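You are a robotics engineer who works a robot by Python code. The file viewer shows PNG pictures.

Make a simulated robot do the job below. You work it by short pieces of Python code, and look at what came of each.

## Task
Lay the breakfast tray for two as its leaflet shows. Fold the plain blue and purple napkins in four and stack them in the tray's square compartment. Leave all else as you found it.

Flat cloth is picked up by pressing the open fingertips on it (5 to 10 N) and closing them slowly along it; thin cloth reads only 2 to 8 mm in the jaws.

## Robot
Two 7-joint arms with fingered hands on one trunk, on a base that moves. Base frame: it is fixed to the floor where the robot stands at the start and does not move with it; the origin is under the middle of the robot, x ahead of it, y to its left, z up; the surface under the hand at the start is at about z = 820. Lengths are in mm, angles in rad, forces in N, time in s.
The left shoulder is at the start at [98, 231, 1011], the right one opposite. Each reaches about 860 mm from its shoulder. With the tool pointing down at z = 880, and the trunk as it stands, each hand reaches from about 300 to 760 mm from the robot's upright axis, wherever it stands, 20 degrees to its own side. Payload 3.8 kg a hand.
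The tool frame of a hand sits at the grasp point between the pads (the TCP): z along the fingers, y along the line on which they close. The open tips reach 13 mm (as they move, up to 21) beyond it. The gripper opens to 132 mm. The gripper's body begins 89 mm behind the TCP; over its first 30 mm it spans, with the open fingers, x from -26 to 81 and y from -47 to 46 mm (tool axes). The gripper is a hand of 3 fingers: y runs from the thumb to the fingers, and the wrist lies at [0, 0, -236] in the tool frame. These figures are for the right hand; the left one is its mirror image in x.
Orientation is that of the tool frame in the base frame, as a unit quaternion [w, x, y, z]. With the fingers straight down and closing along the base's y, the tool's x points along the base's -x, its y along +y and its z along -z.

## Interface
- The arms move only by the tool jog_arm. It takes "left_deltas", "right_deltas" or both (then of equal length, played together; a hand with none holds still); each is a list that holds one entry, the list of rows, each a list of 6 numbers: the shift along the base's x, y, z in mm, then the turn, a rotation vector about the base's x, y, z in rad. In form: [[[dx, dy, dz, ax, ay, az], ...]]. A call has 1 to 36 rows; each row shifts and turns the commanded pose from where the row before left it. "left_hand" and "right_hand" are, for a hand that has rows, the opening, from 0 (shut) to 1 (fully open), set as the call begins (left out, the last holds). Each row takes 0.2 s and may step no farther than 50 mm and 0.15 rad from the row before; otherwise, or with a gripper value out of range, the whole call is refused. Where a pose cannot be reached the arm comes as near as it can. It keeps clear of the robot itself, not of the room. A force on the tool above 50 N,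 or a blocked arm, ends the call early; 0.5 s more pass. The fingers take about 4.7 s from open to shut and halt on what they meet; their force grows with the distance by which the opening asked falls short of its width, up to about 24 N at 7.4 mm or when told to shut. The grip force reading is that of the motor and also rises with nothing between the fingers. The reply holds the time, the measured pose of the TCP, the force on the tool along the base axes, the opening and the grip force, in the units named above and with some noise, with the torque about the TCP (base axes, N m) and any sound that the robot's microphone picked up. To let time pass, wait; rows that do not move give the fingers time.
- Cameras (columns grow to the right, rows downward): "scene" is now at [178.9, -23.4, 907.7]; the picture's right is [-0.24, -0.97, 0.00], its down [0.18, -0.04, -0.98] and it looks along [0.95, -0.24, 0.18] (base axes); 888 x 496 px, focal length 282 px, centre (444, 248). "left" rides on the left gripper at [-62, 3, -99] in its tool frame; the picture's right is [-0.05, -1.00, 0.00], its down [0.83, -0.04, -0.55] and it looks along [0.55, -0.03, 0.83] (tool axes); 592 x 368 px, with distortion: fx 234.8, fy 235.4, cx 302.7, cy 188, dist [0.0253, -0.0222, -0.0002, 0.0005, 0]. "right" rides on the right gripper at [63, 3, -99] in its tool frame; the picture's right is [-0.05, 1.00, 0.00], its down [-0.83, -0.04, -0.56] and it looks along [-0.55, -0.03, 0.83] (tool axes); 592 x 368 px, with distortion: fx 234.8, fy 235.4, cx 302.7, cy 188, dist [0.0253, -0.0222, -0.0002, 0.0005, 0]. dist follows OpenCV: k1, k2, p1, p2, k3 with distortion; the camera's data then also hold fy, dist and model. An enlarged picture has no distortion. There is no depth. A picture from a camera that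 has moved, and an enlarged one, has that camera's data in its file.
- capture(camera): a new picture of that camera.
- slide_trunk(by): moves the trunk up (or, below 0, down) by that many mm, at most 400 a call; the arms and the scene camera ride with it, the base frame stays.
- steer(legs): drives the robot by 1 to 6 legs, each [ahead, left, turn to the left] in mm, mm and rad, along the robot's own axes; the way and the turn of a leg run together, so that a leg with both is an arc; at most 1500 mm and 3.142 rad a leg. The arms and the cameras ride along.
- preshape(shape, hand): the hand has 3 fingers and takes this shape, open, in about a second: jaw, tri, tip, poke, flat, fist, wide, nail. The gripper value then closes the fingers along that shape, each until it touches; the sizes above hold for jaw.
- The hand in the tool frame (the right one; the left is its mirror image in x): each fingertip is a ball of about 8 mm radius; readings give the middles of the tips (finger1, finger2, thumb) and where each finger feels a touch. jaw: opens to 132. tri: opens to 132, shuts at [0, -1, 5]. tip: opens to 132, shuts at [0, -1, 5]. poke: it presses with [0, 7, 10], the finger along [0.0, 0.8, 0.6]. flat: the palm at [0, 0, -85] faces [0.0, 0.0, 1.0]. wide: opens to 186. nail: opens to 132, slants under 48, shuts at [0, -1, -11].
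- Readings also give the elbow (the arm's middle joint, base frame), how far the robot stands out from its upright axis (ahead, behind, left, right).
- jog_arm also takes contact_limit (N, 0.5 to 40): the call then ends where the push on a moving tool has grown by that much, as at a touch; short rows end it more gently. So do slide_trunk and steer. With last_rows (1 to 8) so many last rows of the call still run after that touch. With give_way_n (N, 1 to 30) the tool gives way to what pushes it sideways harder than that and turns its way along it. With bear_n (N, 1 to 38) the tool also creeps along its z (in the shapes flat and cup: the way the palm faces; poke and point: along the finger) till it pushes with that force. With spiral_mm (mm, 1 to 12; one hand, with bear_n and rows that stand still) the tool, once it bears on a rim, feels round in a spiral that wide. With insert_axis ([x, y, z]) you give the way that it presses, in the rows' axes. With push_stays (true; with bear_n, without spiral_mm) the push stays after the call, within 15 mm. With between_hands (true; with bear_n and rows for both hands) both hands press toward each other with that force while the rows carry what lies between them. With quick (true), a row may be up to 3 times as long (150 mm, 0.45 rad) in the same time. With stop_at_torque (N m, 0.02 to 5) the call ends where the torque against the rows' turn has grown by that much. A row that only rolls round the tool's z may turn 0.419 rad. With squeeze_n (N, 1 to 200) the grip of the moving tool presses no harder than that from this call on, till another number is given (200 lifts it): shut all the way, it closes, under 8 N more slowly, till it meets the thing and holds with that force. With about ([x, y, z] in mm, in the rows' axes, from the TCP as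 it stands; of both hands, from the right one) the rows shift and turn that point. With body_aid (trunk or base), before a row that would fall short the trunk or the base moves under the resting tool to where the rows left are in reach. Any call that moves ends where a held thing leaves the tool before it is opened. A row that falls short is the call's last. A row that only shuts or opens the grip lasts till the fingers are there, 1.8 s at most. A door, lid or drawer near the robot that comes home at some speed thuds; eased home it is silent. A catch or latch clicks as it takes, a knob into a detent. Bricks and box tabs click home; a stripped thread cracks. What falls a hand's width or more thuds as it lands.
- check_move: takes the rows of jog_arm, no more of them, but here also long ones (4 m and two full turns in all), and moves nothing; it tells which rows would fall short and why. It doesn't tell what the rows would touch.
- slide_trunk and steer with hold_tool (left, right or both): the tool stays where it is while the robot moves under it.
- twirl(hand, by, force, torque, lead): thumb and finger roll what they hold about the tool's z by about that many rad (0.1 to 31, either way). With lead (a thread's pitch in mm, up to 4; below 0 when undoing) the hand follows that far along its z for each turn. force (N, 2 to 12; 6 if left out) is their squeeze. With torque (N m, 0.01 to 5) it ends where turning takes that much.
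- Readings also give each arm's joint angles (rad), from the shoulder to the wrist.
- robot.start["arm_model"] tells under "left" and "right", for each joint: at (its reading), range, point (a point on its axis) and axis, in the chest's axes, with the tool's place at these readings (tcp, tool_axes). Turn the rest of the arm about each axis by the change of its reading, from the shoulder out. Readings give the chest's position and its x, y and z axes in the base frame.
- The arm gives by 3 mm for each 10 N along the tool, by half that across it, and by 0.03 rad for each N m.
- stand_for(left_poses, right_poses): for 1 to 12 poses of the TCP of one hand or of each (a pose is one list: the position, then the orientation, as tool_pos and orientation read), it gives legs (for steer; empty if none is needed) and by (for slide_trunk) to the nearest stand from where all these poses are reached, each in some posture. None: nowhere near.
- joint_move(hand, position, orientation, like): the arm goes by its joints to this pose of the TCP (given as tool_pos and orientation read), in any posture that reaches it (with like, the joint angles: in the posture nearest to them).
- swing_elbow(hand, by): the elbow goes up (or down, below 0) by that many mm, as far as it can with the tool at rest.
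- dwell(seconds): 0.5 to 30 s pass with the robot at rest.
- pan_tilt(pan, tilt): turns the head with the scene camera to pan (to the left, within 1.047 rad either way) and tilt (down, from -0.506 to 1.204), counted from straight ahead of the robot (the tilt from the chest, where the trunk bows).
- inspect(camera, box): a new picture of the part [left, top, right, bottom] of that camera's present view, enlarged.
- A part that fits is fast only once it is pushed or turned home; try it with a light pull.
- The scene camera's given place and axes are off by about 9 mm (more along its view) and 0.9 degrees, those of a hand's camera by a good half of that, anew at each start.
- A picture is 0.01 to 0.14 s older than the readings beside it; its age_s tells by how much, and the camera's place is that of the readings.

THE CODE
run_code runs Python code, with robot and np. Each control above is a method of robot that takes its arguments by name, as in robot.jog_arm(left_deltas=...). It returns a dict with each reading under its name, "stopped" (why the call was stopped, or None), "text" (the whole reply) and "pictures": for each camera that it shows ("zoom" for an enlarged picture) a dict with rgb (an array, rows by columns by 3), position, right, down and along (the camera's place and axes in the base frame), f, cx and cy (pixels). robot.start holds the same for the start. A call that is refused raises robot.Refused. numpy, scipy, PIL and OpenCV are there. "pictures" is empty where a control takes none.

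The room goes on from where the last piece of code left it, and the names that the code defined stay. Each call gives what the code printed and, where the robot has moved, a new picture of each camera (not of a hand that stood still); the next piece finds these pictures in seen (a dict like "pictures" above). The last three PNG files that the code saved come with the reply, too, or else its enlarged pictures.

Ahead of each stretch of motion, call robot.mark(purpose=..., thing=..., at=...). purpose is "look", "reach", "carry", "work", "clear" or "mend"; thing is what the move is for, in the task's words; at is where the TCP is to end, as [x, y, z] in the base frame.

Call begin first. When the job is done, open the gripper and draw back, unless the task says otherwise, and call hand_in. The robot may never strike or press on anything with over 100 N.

Request:
begin()

```text
The code runs in /workdir/runs/start0.
time: 0.0
left_tool_pos: [560.8, 52.5, 1136.7]
left_orientation: [0.0, 0.002, 1.0, -0.003]
left_force: [0.0, 0.0, 0.0]
left_wrist_torque: [0.0, 0.0, 0.0]
left_finger_gap: 132.0
left_finger_force: 0.2
left_shape: jaw
left_fingertips: [[-12.3, 73.7, 5.1], [12.4, 74.3, 4.5], [0.2, -75.9, 3.8]]
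left_joint angles: [2.927, 0.529, -1.969, 0.532, -0.742, 2.007, -0.974]
left_elbow: [335.1, 184.0, 1226.9]
right_tool_pos: [316.0, -302.3, 990.9]
right_orientation: [0.002, 0.003, 1.0, -0.001]
right_force: [0.0, 0.0, 0.0]
right_wrist_torque: [0.0, 0.0, 0.0]
right_finger_gap: 132.0
right_finger_force: 0.1
right_shape: jaw
right_fingertips: [[12.7, 73.1, 5.4], [-12.1, 73.8, 4.5], [-0.3, -75.0, 3.1]]
right_joint angles: [1.154, 2.244, 0.042, 2.196, 2.416, -1.696, -0.74]
right_elbow: [102.1, -504.0, 1167.0]
trunk travel left (down, up): [-289.0, 192.0]
robot x, y, heading: [0.1, 1.1, -0.003]
stands out: [650.0, 290.0, 290.0, 580.0]
chest position: [56.6, 0.1, 991.6]
chest axes: [[0.8373, 0.0, -0.5467], [0.0, 1.0, 0.0], [0.5467, 0.0, 0.8373]]
head pan, tilt: [-0.244, -0.185]
at 0 s; pictures: scene, right, left
```

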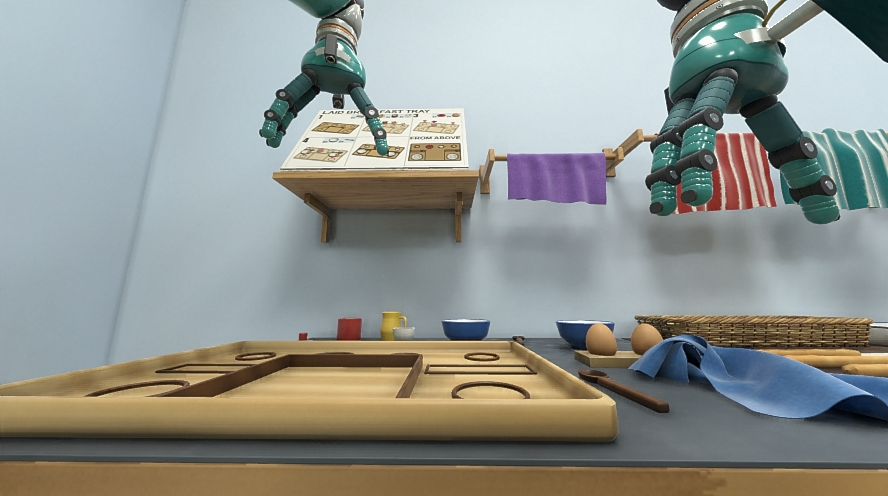

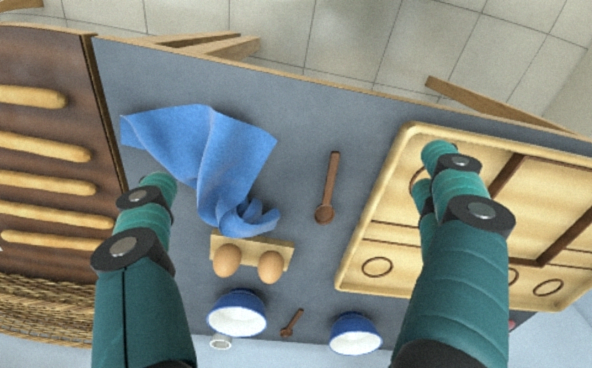

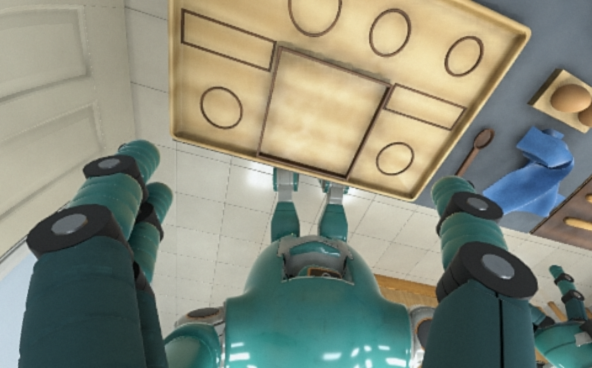

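```python
print(robot.start.keys())
for k,v in robot.start['pictures'].items():
    print(k,{a:b for a,b in v.items() if a!='rgb'})
print(robot.start['arm_model'])
r=robot.inspect(camera='scene',box=[270,95,480,185])
print(r['text'])
print({a:b for a,b in r['pictures']['zoom'].items() if a!='rgb'}, r['pictures']['zoom']['rgb'].shape)
```

```text
dict_keys(['stopped', 'text', 'time', 'left_tool_pos', 'left_orientation', 'left_force', 'left_wrist_torque', 'left_finger_gap', 'left_finger_force', 'left_shape', 'left_fingertips', 'left_joint angles', 'left_elbow', 'right_tool_pos', 'right_orientation', 'right_force', 'right_wrist_torque', 'right_finger_gap', 'right_finger_force', 'right_shape', 'right_fingertips', 'right_joint angles', 'right_elbow', 'trunk travel left (down, up)', 'robot x, y, heading', 'stands out', 'chest position', 'chest axes', 'head pan, tilt', 'pictures', 'arm_model'])
scene {'position': array([178.9, -23.4, 907.7]), 'right': array([-0.2427, -0.9701,  0.    ]), 'down': array([ 0.1792, -0.0448, -0.9828]), 'along': array([ 0.9534, -0.2385,  0.1847]), 'f': 282.0, 'cx': 444.0, 'cy': 248.0, 'age_s': 0.047}
right {'position': array([ 253.3, -298.4, 1088.7]), 'right': array([ 0.0568,  0.9984, -0.0043]), 'down': array([ 0.8289, -0.0448,  0.5577]), 'along': array([ 0.5566, -0.0352, -0.8301]), 'f': 234.8, 'cx': 302.7, 'cy': 188.0, 'fy': 235.4, 'dist': array([ 0.0253, -0.0222, -0.0002,  0.0005,  0.    ]), 'model': 'radial', 'age_s': 0.026}
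left {'position': array([ 623.2,   55.9, 1235.7]), 'right': array([ 0.0496, -0.9987,  0.0064]), 'down': array([-0.8305, -0.0376,  0.5557]), 'along': array([-0.5548, -0.0329, -0.8314]), 'f': 234.8, 'cx': 302.7, 'cy': 188.0, 'fy': 235.4, 'dist': array([ 0.0253, -0.0222, -0.0002,  0.0005,  0.    ]), 'model': 'radial', 'age_s': 0.044}
{'left': {'at': [2.92639, 0.52814, -1.96908, 0.53267, -0.74246, 2.00626, -0.97442], 'range': [[-1.15192, 2.96706], [-0.40143, 2.56563], [-2.56563, 2.56563], [0.03491, 2.51327], [-2.86234, 2.86234], [-2.00713, 2.00713], [-3.00197, 3.00197]], 'point': [[20.0, 173.9, 0.0], [24.4, 231.0, 38.5], [44.5, 224.7, 132.9], [104.0, 183.6, 348.7], [133.8, 156.8, 440.0], [213.6, 53.6, 594.8], [243.7, 53.4, 548.7]], 'axis': [[0.0, -0.9553, -0.2955], [-0.9769, -0.0631, 0.204], [-0.2081, 0.0652, -0.9759], [0.8817, 0.4444, -0.1583], [-0.3943, 0.5099, -0.7646], [0.4744, 0.8255, 0.3058], [-0.5473, 0.0045, 0.837]], 'slides': [False, False, False, False, False, False, False], 'tcp': [343.0, 52.6, 396.9], 'tool_axes': [[-0.837, 0.0034, -0.5473], [0.0052, 1.0, -0.0019], [0.5473, -0.0045, -0.837]]}, 'right': {'at': [1.15349, 2.2438, 0.04241, 2.19493, 2.41588, -1.69681, -0.73967], 'range': [[-1.15192, 2.96706], [-0.40143, 2.56563], [-2.56563, 2.56563], [0.03491, 2.51327], [-2.86234, 2.86234], [-2.00713, 2.00713], [-3.00197, 3.00197]], 'point': [[20.0, -173.9, 0.0], [38.6, -239.3, 11.6], [6.4, -321.2, 51.9], [-57.9, -503.5, 171.9], [-12.5, -449.4, 242.3], [87.5, -301.8, 338.1], [117.8, -301.9, 292.2]], 'axis': [[0.0, -0.9553, 0.2955], [-0.4052, -0.2702, -0.8734], [-0.3332, -0.846, 0.4163], [-0.8678, 0.4478, 0.2155], [0.494, 0.7292, 0.4735], [0.6127, -0.6783, 0.4056], [0.55, -0.0026, -0.8352]], 'slides': [False, False, False, False, False, False, False], 'tcp': [217.5, -302.4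, 140.7], 'tool_axes': [[-0.8351, 0.0059, -0.55], [0.0063, 1.0, 0.0011], [0.55, -0.0026, -0.8352]]}}
4.23 times; it has an f, cx and cy of its own
{'position': array([178.9, -23.4, 907.7]), 'right': array([-0.2427, -0.9701,  0.    ]), 'down': array([ 0.1792, -0.0448, -0.9828]), 'along': array([ 0.9534, -0.2385,  0.1847]), 'f': 1192.6, 'cx': 735.8, 'cy': 704.7, 'age_s': 0.047} (496, 888, 3)
at 0 s; pictures: 002_zoom.png
```

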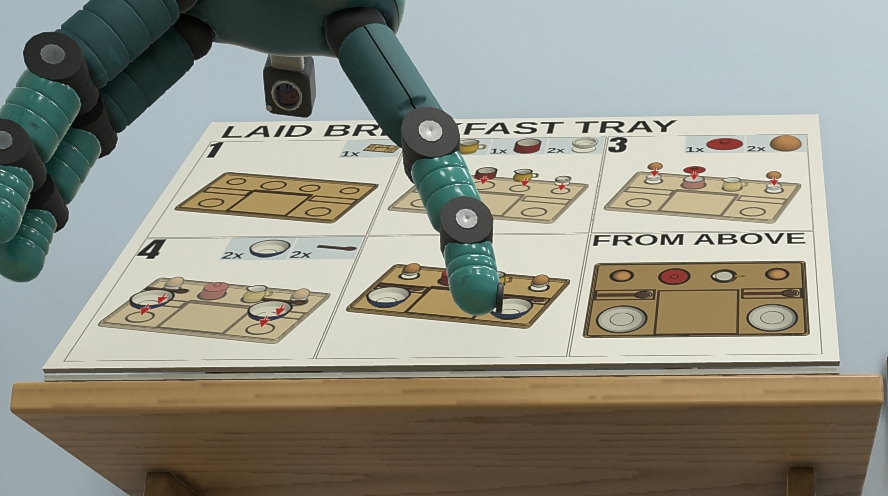

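```python
from PIL import Image
def zoom(cam,box,name=None):
    r=robot.inspect(camera=cam,box=box)
    p=r['pictures']['zoom']
    if name: Image.fromarray(p['rgb']).save(name+'.png')
    return p
z1=zoom('scene',[400,105,470,175],'a')
z2=zoom('scene',[340,105,420,150],'b')
z3=zoom('scene',[280,130,370,175],'c')
```

```text
at 0 s; pictures: a.png, b.png, c.png
```

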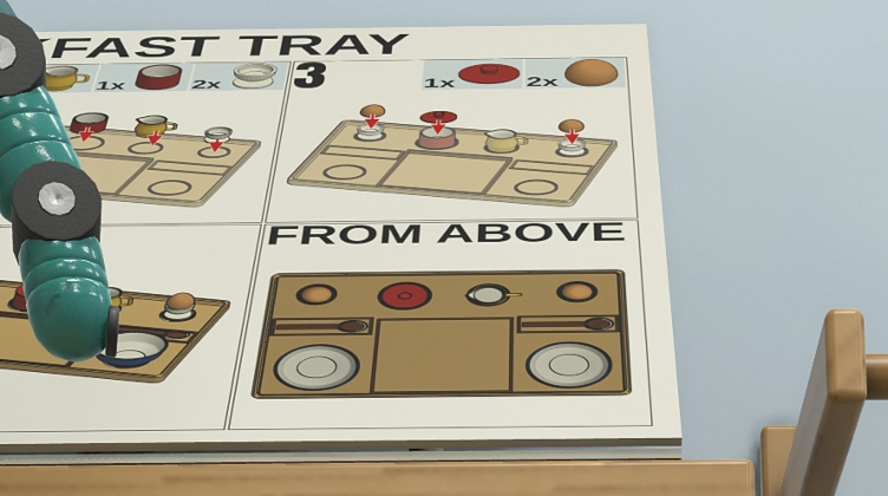

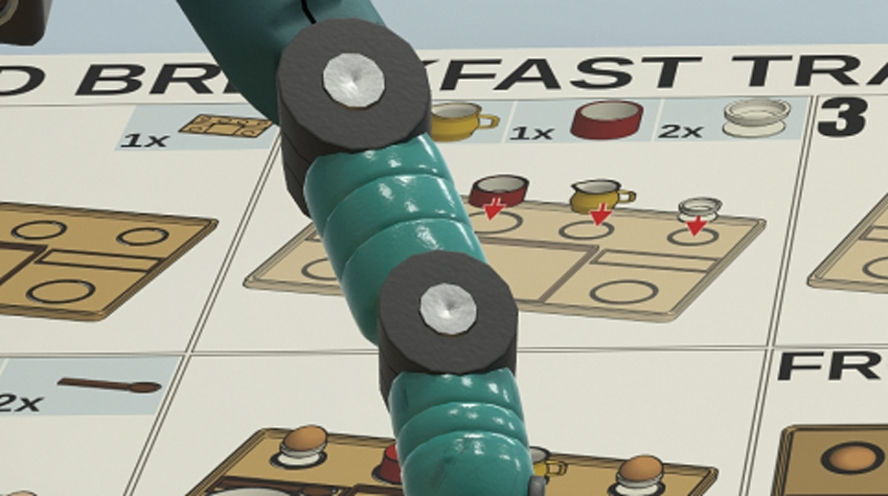

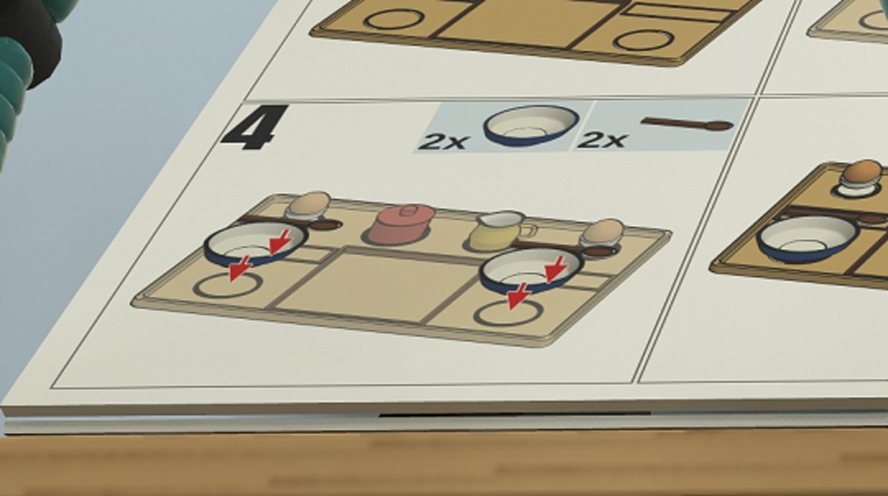

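```python
z1=zoom('scene',[280,280,540,400],'a')
z2=zoom('scene',[500,280,888,460],'b')
z3=zoom('scene',[460,100,888,260],'c')
```

```text
at 0 s; pictures: a.png, b.png, c.png
```

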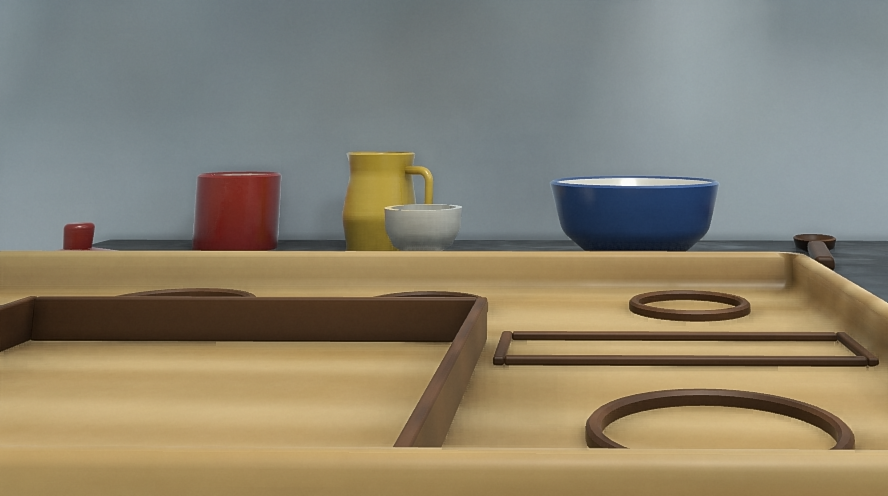

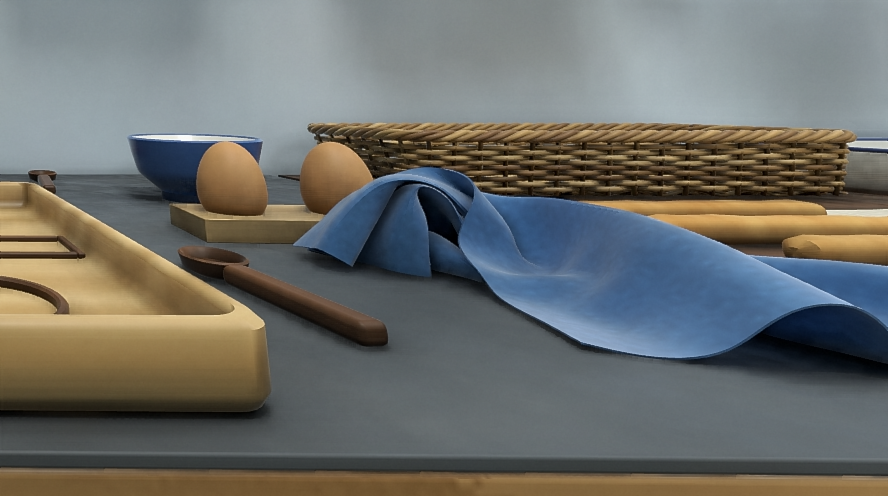

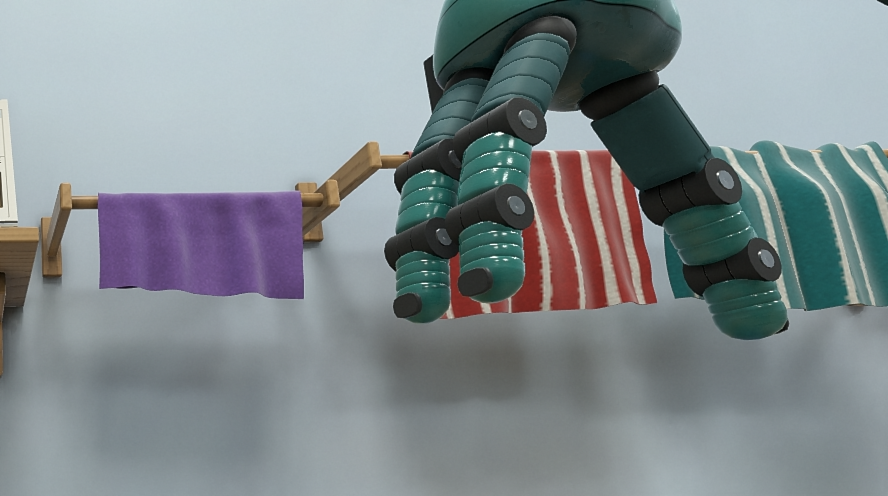

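```python
import cv2
from scipy.spatial.transform import Rotation as Rot
np.set_printoptions(precision=1,suppress=True,linewidth=160)
def ray(p,u,v):
    if 'dist' in p and p.get('dist') is not None:
        K=np.array([[p['f'],0,p['cx']],[0,p.get('fy',p['f']),p['cy']],[0,0,1.]])
        x,y=cv2.undistortPoints(np.array([[[u,v]]],float),K,np.array(p['dist']))[0,0]
    else:
        x=(u-p['cx'])/p['f']; y=(v-p['cy'])/p['f']
    d=np.array(p['along'])+x*np.array(p['right'])+y*np.array(p['down'])
    return np.array(p['position'],float),d/np.linalg.norm(d)
def hit(p,u,v,z=820):
    o,d=ray(p,u,v); return o+d*(z-o[2])/d[2]
def proj(p,P):
    P=np.atleast_2d(np.array(P,float))-p['position']
    c=np.stack([P@p['right'],P@p['down'],P@p['along']],1)
    if 'dist' in p and p.get('dist') is not None:
        K=np.array([[p['f'],0,p['cx']],[0,p.get('fy',p['f']),p['cy']],[0,0,1.]])
        return cv2.projectPoints(c,np.zeros(3),np.zeros(3),K,np.array(p['dist']))[0][:,0].squeeze()
    return np.stack([p['cx']+p['f']*c[:,0]/c[:,2],p['cy']+p['f']*c[:,1]/c[:,2]],1).squeeze()
def tri(*obs):
    A=np.zeros((3,3));b=np.zeros(3);rs=[]
    for p,u,v in obs:
        o,d=ray(p,u,v);M=np.eye(3)-np.outer(d,d);A+=M;b+=M@o;rs.append((o,M))
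    X=np.linalg.solve(A,b)
    return X,[round(float(np.linalg.norm(M@(X-o))),1) for o,M in rs]
S0=robot.start['pictures']
s,R_,L_=S0['scene'],S0['right'],S0['left']
for n,(u,v) in dict(egg1=(227,260),egg2=(271,267),bowl1=(238,312),bowl2=(356,334),cup=(220,343),sp1=(324,214),sp1e=(335,152),sp2=(286,332),trayFR=(410,121),trayBR=(335,290),tab1=(95,36),tab2=(430,100)).items():
    print(n,hit(R_,u,v,825))
print(tri((R_,227,260),(s,646,339)),tri((R_,271,267),(s,601,339)))
for n,(u,v) in dict(a=(172,137),b=(414,200),c=(531,30),ring1=(220,107),ring2=(395,158),r3=(464,56),r4=(390,32)).items():
    print(n,hit(L_,u,v,830))
zoom('right',[100,80,400,368],'a');zoom('left',[150,0,592,260],'b')
```

```text
egg1 [ 569.9 -446.4  825. ]
egg2 [ 592.3 -374.2  825. ]
bowl1 [ 732.4 -461.7  825. ]
bowl2 [ 837.6 -210.7  825. ]
cup [ 866.9 -533.9  825. ]
sp1 [ 477.3 -281.1  825. ]
sp1e [ 379.4 -267.1  825. ]
sp2 [ 821.2 -370.   825. ]
trayFR [ 346.  -183.6  825. ]
trayBR [ 665.4 -261.7  825. ]
tab1 [ 246.6 -496.6  825. ]
tab2 [ 324.3 -166.8  825. ]
(array([ 539.6, -432. ,  850.5]), [0.2, 0.2]) (array([ 558.9, -367. ,  850.5]), [0.4, 0.4])
a [451.8 280.4 830. ]
b [ 332.4 -200.5  830. ]
c [ 641.8 -276.9  830. ]
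ring1 [509.2 186.7 830. ]
ring2 [ 429.2 -133.1  830. ]
r3 [ 602.2 -191.4  830. ]
r4 [626.4 -71.9 830. ]
at 0 s; pictures: a.png, b.png
```

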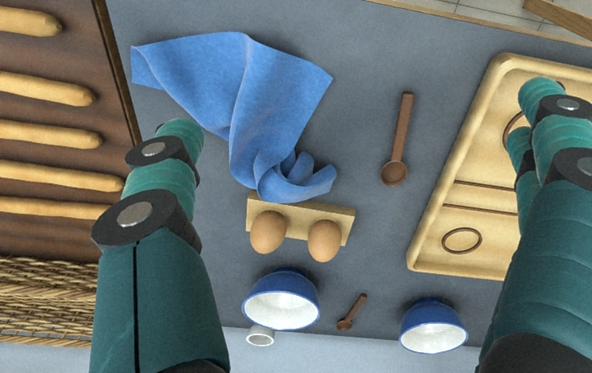

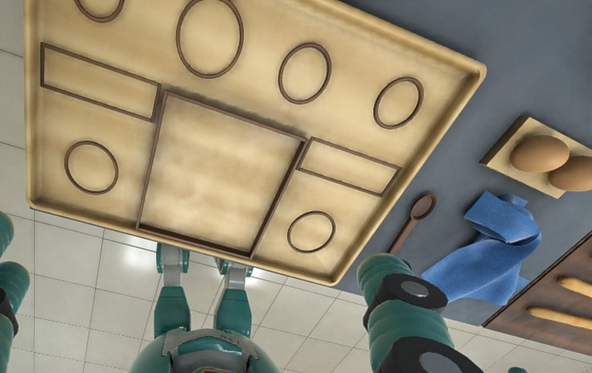

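```python
robot.mark(purpose='look',thing='tray, crockery and napkins',at=[560,52,1326])
r=robot.slide_trunk(by=190);print(r['text'])
r=robot.pan_tilt(pan=-0.30,tilt=0.15);print(r['text'])
print({a:b for a,b in r['pictures']['scene'].items() if a!='rgb'})
```

```text
time: 3.3
left_tool_pos: [404.3, 52.7, 1510.8]
left_orientation: [0.193, 0.004, 0.981, -0.002]
left_force: [-2.1, -0.7, 0.3]
left_wrist_torque: [0.11, -0.31, 0.05]
left_finger_gap: 132.0
left_finger_force: 0.1
left_shape: jaw
left_fingertips: [[-12.3, 73.7, 5.1], [12.4, 74.3, 4.5], [0.2, -75.9, 3.8]]
left_joint angles: [2.901, 0.387, -2.525, 0.353, -0.258, 2.014, -1.159]
left_elbow: [152.9, 151.0, 1498.0]
right_tool_pos: [316.5, -302.7, 1179.5]
right_orientation: [0.003, 0.005, 1.0, -0.002]
right_force: [0.0, 0.0, -0.2]
right_wrist_torque: [0.01, 0.01, -0.01]
right_finger_gap: 132.0
right_finger_force: 0.1
right_shape: jaw
right_fingertips: [[12.7, 73.1, 5.4], [-12.1, 73.8, 4.5], [-0.3, -75.0, 3.1]]
right_joint angles: [0.028, 2.374, 0.469, 1.962, 2.405, -1.496, -0.948]
right_elbow: [59.1, -457.0, 1416.1]
trunk travel left (down, up): [-479.0, 2.0]
robot x, y, heading: [0.2, 1.1, -0.003]
stands out: [440.0, 280.0, 300.0, 540.0]
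chest position: [-15.2, -0.2, 1181.6]
chest axes: [[0.991, 0.0, -0.1339], [0.0, 1.0, 0.0001], [0.1339, -0.0001, 0.991]]
head pan, tilt: [-0.244, -0.003]
the left hand was carried 156.0 mm aside
time: 4.4
left_tool_pos: [403.4, 52.7, 1511.5]
left_orientation: [0.194, 0.004, 0.981, -0.002]
left_force: [-2.3, -1.2, 0.5]
left_wrist_torque: [0.19, -0.32, 0.08]
left_finger_gap: 132.0
left_finger_force: 0.1
left_shape: jaw
left_fingertips: [[-12.3, 73.7, 5.1], [12.4, 74.3, 4.5], [0.2, -75.9, 3.8]]
left_joint angles: [2.902, 0.387, -2.525, 0.353, -0.258, 2.016, -1.159]
left_elbow: [152.9, 151.0, 1498.0]
right_tool_pos: [316.0, -302.6, 1180.0]
right_orientation: [0.003, 0.005, 1.0, -0.002]
right_force: [0.4, 0.5, 0.1]
right_wrist_torque: [-0.08, 0.07, -0.01]
right_finger_gap: 132.0
right_finger_force: 0.1
right_shape: jaw
right_fingertips: [[12.7, 73.1, 5.4], [-12.1, 73.8, 4.5], [-0.3, -75.0, 3.1]]
right_joint angles: [0.028, 2.374, 0.469, 1.962, 2.405, -1.496, -0.948]
right_elbow: [59.1, -457.0, 1416.1]
trunk travel left (down, up): [-479.0, 2.0]
robot x, y, heading: [0.1, 1.1, -0.003]
stands out: [440.0, 280.0, 300.0, 540.0]
chest position: [-15.5, -0.1, 1181.7]
chest axes: [[0.991, 0.0, -0.1335], [0.0, 1.0, 0.0], [0.1335, 0.0, 0.991]]
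head pan, tilt: [-0.3, 0.15]
Traceback (most recent call last):
  File "code5", line 4, in <module>
    print({a:b for a,b in r['pictures']['scene'].items() if a!='rgb'})
                          ~~~~~~~~~~~~~^^^^^^^^^
KeyError: 'scene'
at 4 s; pictures: scene, right, left
```

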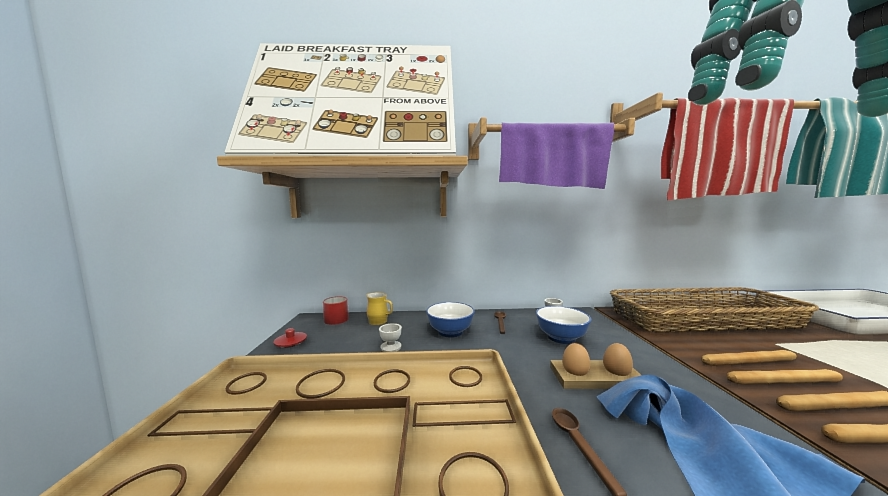

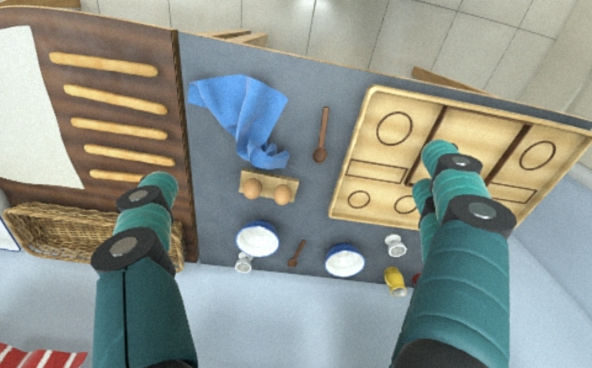

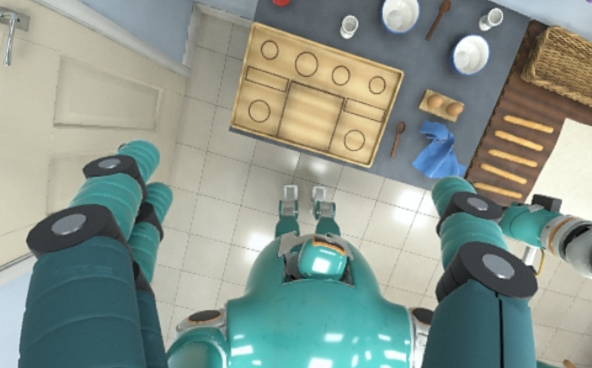

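```python
S1=dict(seen)
for k,v in S1.items(): print(k,{a:b for a,b in v.items() if a!='rgb'})
l1=zoom('scene',[225,38,460,158],'a')
l2=zoom('scene',[315,50,455,100],'b')
l3=zoom('scene',[372,100,456,148],'c')
```

```text
scene {'position': array([ 208.8,  -31.2, 1097.8]), 'right': array([-0.3, -1. ,  0. ]), 'down': array([-0.1,  0. , -1. ]), 'along': array([ 0.9, -0.3, -0.1]), 'f': 282.0, 'cx': 444.0, 'cy': 248.0, 'age_s': 0.04}
right {'position': array([ 253. , -298.4, 1277.9]), 'right': array([ 0.1,  1. , -0. ]), 'down': array([ 0.8, -0. ,  0.6]), 'along': array([ 0.6, -0. , -0.8]), 'f': 234.8, 'cx': 302.7, 'cy': 188.0, 'fy': 235.4, 'dist': array([ 0., -0., -0.,  0.,  0.]), 'model': 'radial', 'age_s': 0.052}
left {'position': array([ 423.9,   56.1, 1627. ]), 'right': array([ 0., -1.,  0.]), 'down': array([-1. , -0. ,  0.2]), 'along': array([-0.2, -0. , -1. ]), 'f': 234.8, 'cx': 302.7, 'cy': 188.0, 'fy': 235.4, 'dist': array([ 0., -0., -0.,  0.,  0.]), 'model': 'radial', 'age_s': 0.037}
at 4 s; pictures: a.png, b.png, c.png
```

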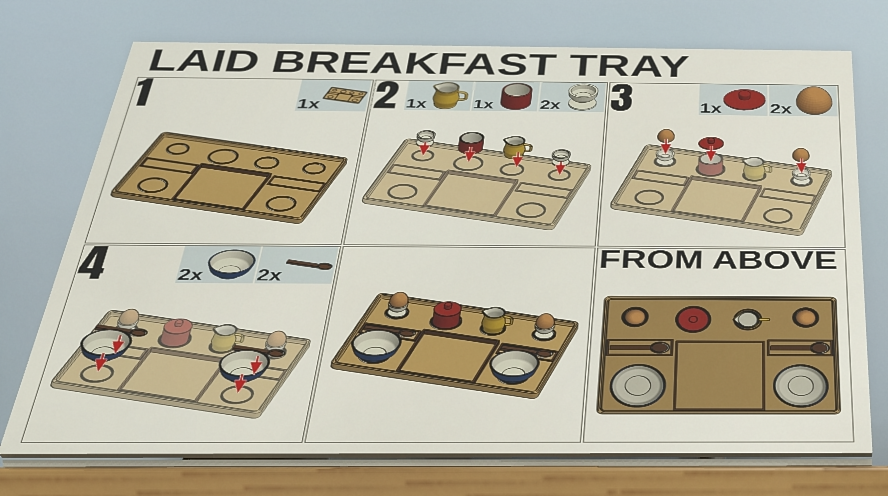

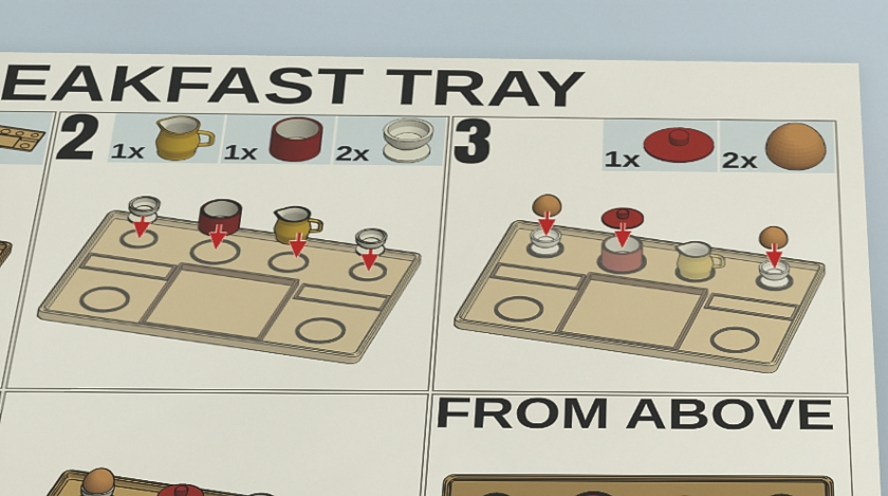

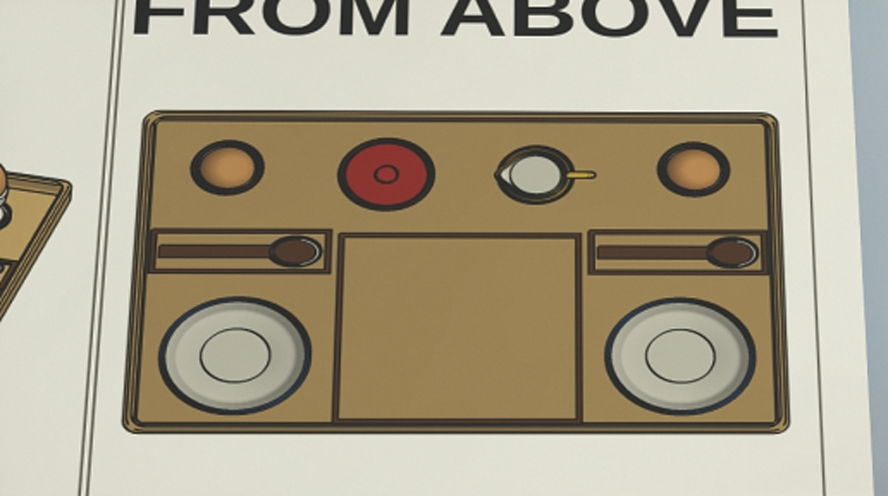

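```python
zA=zoom('scene',[260,275,420,365],'a')
zB=zoom('scene',[415,275,600,365],'b')
zC=zoom('scene',[520,320,888,496],'c')
```

```text
at 4 s; pictures: a.png, b.png, c.png
```

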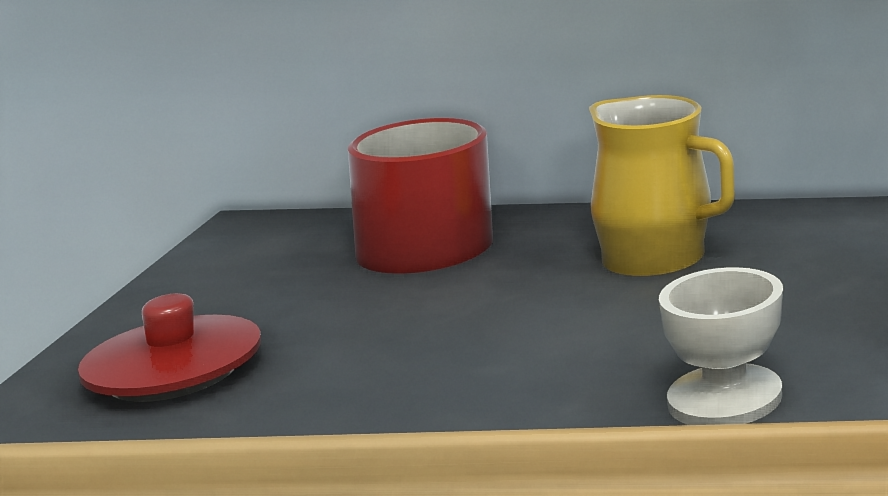

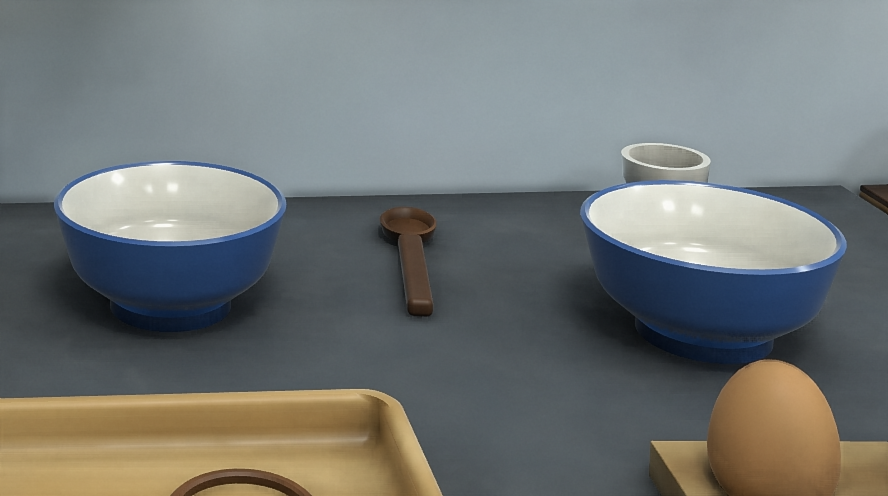

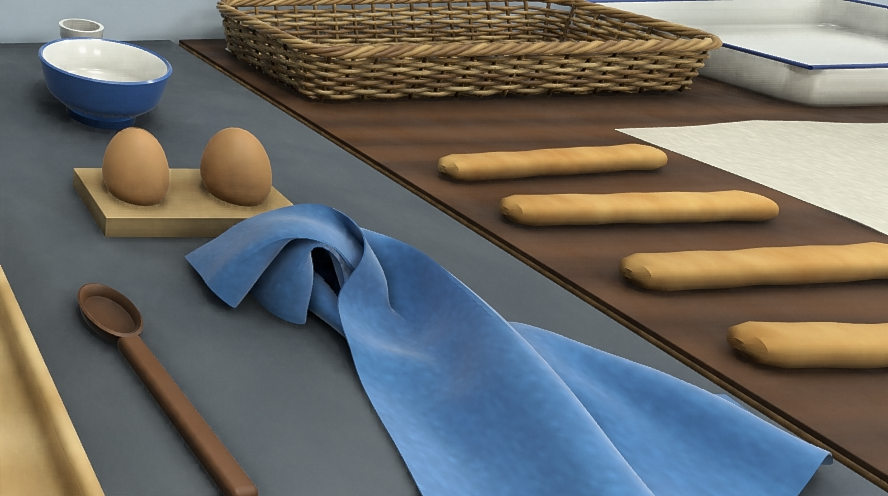

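```python
zL1=zoom('left',[215,0,430,175],'a')
zL2=zoom('left',[360,0,560,200],'b')
zR1=zoom('right',[170,60,430,310],'c')
```

```text
at 4 s; pictures: a.png, b.png, c.png
```

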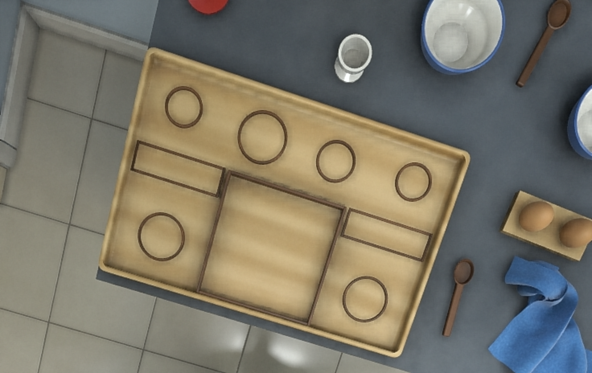

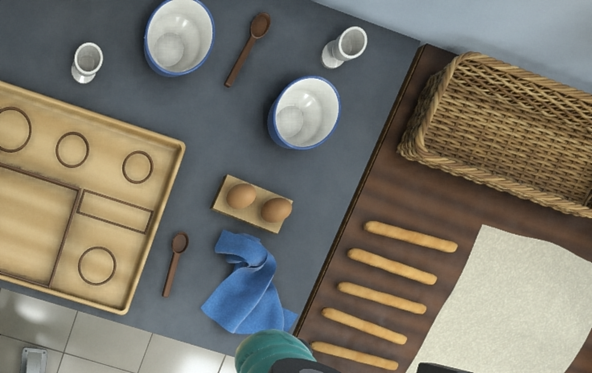

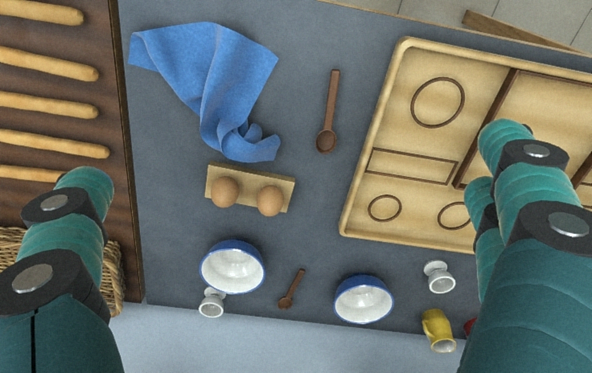

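```python
s1,R1,L1=S1['scene'],S1['right'],S1['left']
np.set_printoptions(precision=3,suppress=True,linewidth=160)
for p in (s1,R1,L1): print(p['position'],p['right'],p['down'],p['along'])
np.set_printoptions(precision=1,suppress=True,linewidth=160)
# rings
rings=dict(cupL=((zL1,184,107),(s1,247,383),None),pot=((zL1,262,137),(s1,321,383),None),jug=((zL1,336,161),(s1,392,381),None),cupR=((zL1,413,182),(s1,465,376),(zR1,385,208)),bowlL=((zL1,161,236),None,None),bowlR=((zL1,365,299),(s1,473,478),(zR1,437,102)))
for n,o in rings.items():
    o=[x for x in o if x]
    print(n,[hit(*x,z=832) for x in o], tri(*o) if len(o)>1 else '')
print('tray',[hit(zL1,*q,z=842) for q in [(151,46),(471,153),(399,358),(98,267)]])
print('comp',[hit(zL1,*q,z=845) for q in [(229,171),(347,207),(310,325),(199,291)]])
print('egg1',tri((zL2,241,196),(zR1,270,200),(s1,577,358)))
print('egg2',tri((zL2,277,210),(zR1,225,191),(s1,618,358)))
print('cupA top',tri((zL1,355,50),(zR1,442,284),(zA,721,292)))
print('cupB top',tri((zL2,352,42),(zR1,211,308),(zB,666,157)))
print('bowlA top',tri((zL2,180,34),(zR1,363,302),(zB,170,203)))
print('bowlB top',tri((zL2,307,111),(zR1,232,270),(zB,713,228)))
print('jug top',tri((zR1,444,344),(zA,648,112)))
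print('table corners', hit(zL1,97,281),hit(zL2,292,335),hit(zL2,421,41),hit(zA,220,211),hit(zB,843,185),hit(zR1,146,302))
```

```text
[ 208.8  -31.2 1097.8] [-0.296 -0.955  0.   ] [-0.142  0.044 -0.989] [ 0.945 -0.292 -0.149]
[ 253.  -298.4 1277.9] [ 0.061  0.998 -0.006] [ 0.827 -0.048  0.56 ] [ 0.559 -0.039 -0.828]
[ 423.9   56.1 1627. ] [ 0.041 -0.999  0.024] [-0.979 -0.035  0.2  ] [-0.199 -0.032 -0.979]
cupL [array([687.7, 148.2, 832. ]), array([671.2, 137.9, 832. ])] (array([692.6, 147.8, 819.3]), [2.0, 2.0])
pot [array([653.5,  34.7, 832. ]), array([638. ,  30.9, 832. ])] (array([657. ,  34. , 820.2]), [0.4, 0.4])
jug [array([626.2, -75.5, 832. ]), array([611.2, -72.4, 832. ])] (array([629. , -75.8, 820.5]), [1.6, 1.6])
cupR [array([ 602.5, -192.6,  832. ]), array([ 590.1, -183.9,  832. ]), array([ 594.3, -188. ,  832. ])] (array([ 601.3, -189.5,  825.8]), [5.3, 1.8, 3.7])
bowlL [array([509.3, 180.2, 832. ])] 
bowlR [array([ 429.4, -135.4,  832. ]), array([ 430.7, -129.8,  832. ]), array([ 425.1, -133.2,  832. ])] (array([ 428.5, -132.6,  831.9]), [2.9, 3.5, 3.1])
tray [array([759.1, 193.5, 842. ]), array([ 643.7, -270.4,  842. ]), array([ 340.9, -194.4,  842. ]), array([459.7, 272.3, 842. ])]
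comp [array([602.1,  80.8, 845. ]), array([560.7, -94.3, 845. ]), array([386.7, -50.6, 845. ]), array([430.8, 120.7, 845. ])]
egg1 (array([ 557.3, -368.6,  850.9]), [5.8, 4.6, 1.6])
egg2 (array([ 537.2, -433.8,  851.4]), [7.6, 5.7, 2.3])
cupA top (array([758.7, -84.8, 852.5]), [5.6, 6.7, 2.5])
cupB top (array([ 801.6, -511.7,  852.6]), [8.6, 9.0, 3.3])
bowlA top (array([ 792.9, -225.2,  860.6]), [8.1, 8.9, 2.0])
bowlB top (array([ 692. , -450.4,  862. ]), [8.3, 8.3, 3.0])
jug top (array([877.5, -69.3, 886.8]), [1.9, 1.9])
table corners [439.6 280.3 820. ] [ 312.8 -532.8  820. ] [ 831.  -666.7  820. ] [990.  121.5 820. ] [ 803.4 -640.4  820. ] [ 811.9 -643.4  820. ]
at 4 s; pictures: none, as the robot has not moved
```

```python
import os,time
print(sorted(os.listdir('.')))
for f in sorted(os.listdir('.'))[:30]:
    if f.endswith('png'):
        print(f,Image.open(f).size,str(Image.open(f).info)[:300])
print([m for m in dir(robot) if not m.startswith('_')])
zb=zoom('left',[220,160,420,368],'a')
zs=zoom('scene',[200,90,700,230],'b')
zp=zoom('scene',[455,90,675,210],'c')
```

```text
['.link', '.mark', '.new', '.shown', 'a.png', 'b.png', 'c.png', 'now.json', 'pics', 'printed.txt']
a.png (592, 373) {}
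b.png (592, 373) {}
c.png (592, 373) {}
['Refused', 'start']
at 4 s; pictures: a.png, b.png, c.png
```

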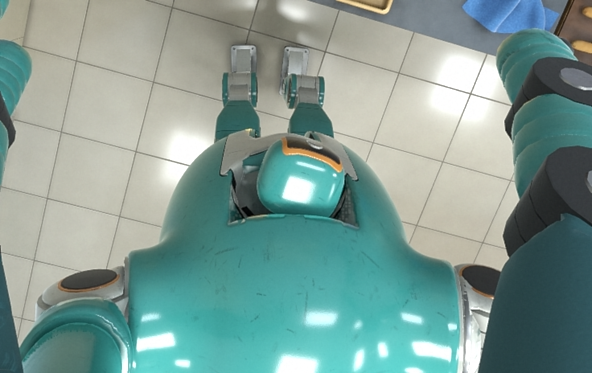

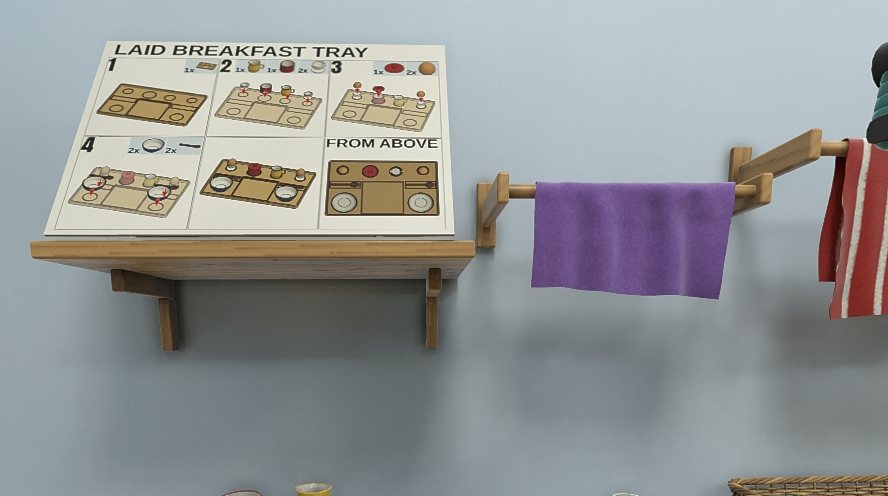

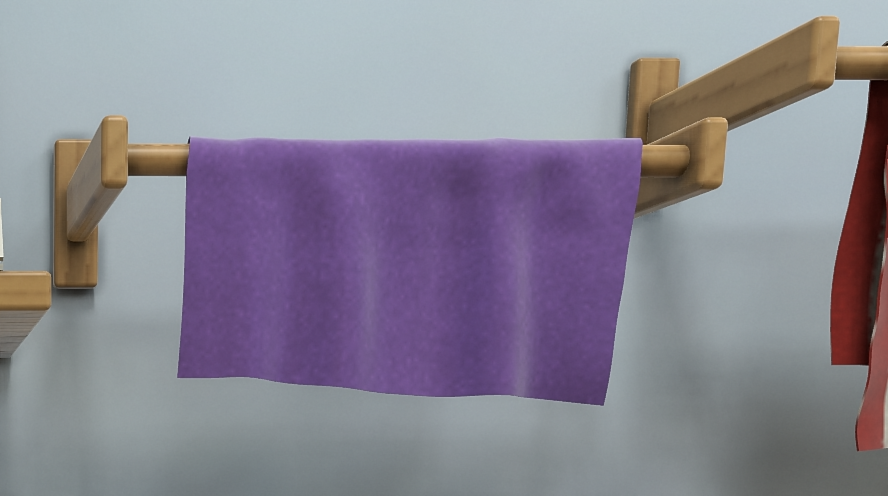

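```python
th=np.radians(-13.7)
U=np.array([np.cos(th),np.sin(th),0]);V=np.array([-np.sin(th),np.cos(th),0]);Z=np.array([0,0,1.])
def T(P): P=np.array(P,float); return np.stack([P@U,P@V,P[...,2]],-1)
for n,o in dict(nTL=[(z3,99,193),(zp,190,138)],nTR=[(z3,302,192),(zp,642,139)],nBL=[(z3,100,289),(zp,178,377)],nBR=[(z3,304,298),(zp,604,405)],
   brL=[(z3,65,184),(zp,115,116)],brR=[(z3,333,181),(zp,717,118)],br2=[(z3,374,142),(zp,827,16)],wallL=[(z3,52,276),(zp,75,289)],
   shL=[(s,273,174),(zs,31,243)],shR=[(s,478,171),(zs,475,242)],shbrL=[(s,324,242),(zs,169,350)],shbrR=[(s,458,242),(zs,432,348)],leafTL=[(s,320,109),(zs,107,41)],leafTR=[(s,464,108),(zs,445,45)]).items():
    X,e=tri(*o);print(n,X,T(X),e)
print('feet',tri((L_,287,170),(zb,241,47)),tri((L_,287,196),(zb,240,95)))
```

```text
nTL [ 770.4 -334.3 1270. ] [ 827.7 -142.3 1270. ] [1.2, 1.2]
nTR [ 718.3 -578.8 1275.9] [ 835.  -392.2 1275.9] [1.4, 1.4]
nBL [ 770.3 -330.6 1148.1] [ 826.7 -138.7 1148.1] [0.7, 0.7]
nBR [ 704.6 -551.9 1133.6] [ 815.3 -369.4 1133.6] [0.4, 0.4]
brL [ 774.4 -292.7 1278.3] [ 821.7 -101.  1278.3] [0.8, 0.8]
brR [ 698.7 -606.5 1283.4] [ 822.4 -423.7 1283.4] [1.0, 1.0]
br2 [ 685.9 -661.  1335.6] [ 822.9 -479.8 1335.6] [1.4, 1.4]
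wallL [ 896.4 -323.8 1211.9] [ 947.6 -102.3 1211.9] [0.9, 0.9]
shL [ 836.3  203.2 1184.1] [ 764.4  395.5 1184.1] [1.0, 1.0]
shR [ 721.7 -236.3 1188.7] [ 757.1  -58.6 1188.7] [0.0, 0.0]
shbrL [ 999.   114.2 1068. ] [ 943.5  347.5 1068. ] [1.1, 1.1]
shbrR [ 917.7 -248.6 1069.7] [ 950.5  -24.2 1069.7] [0.0, 0.0]
leafTL [ 940.   142.8 1432.2] [ 879.4  361.3 1432.2] [1.6, 1.6]
leafTR [ 863.6 -251.5 1450.8] [ 898.6  -39.8 1450.8] [2.1, 2.1]
feet (array([198.4,  86.4, 484.8]), [1.1, 1.1]) (array([ 45.1,  86.7, 434.3]), [1.4, 1.4])
at 4 s; pictures: none, as the robot has not moved
```

```python
def grid(p,name,step=50):
    im=p['rgb'].copy()
    Image.fromarray(im).save(name+'.png')
qa=zoom('left',[228,15,330,90],'a')
qb=zoom('left',[310,45,412,120],'b')
qc=zoom('left',[300,100,402,175],'c')
```

```text
at 4 s; pictures: a.png, b.png, c.png
```

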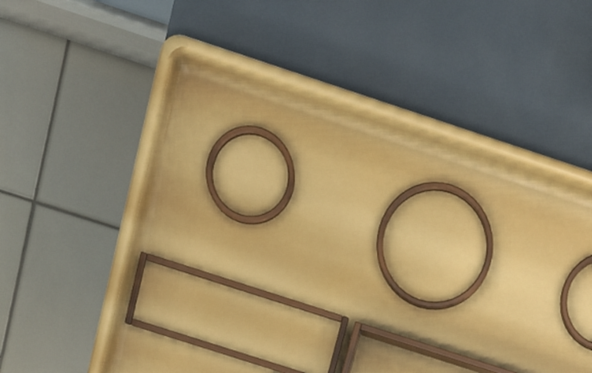

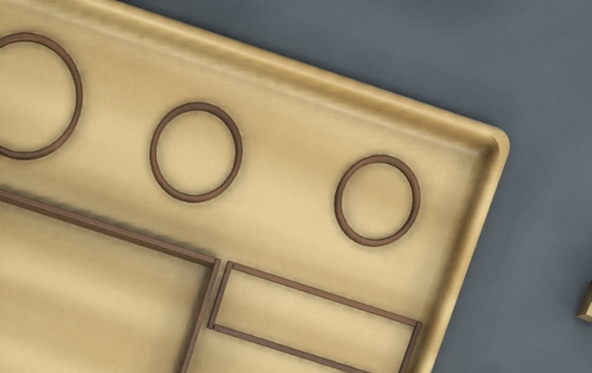

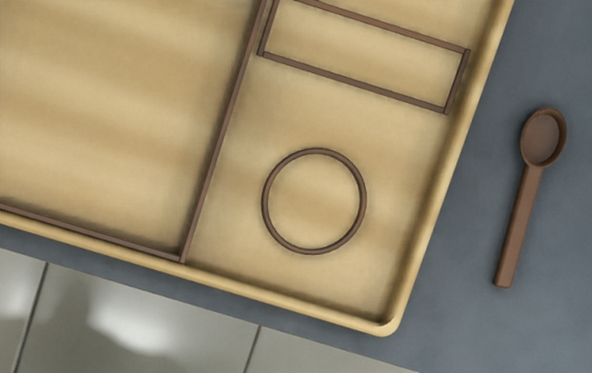

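```python
qd=zoom('scene',[135,340,365,470],'a')
qe=zoom('scene',[350,340,650,496],'b')
qf=zoom('right',[300,75,460,230],'c')
```

```text
at 4 s; pictures: a.png, b.png, c.png
```

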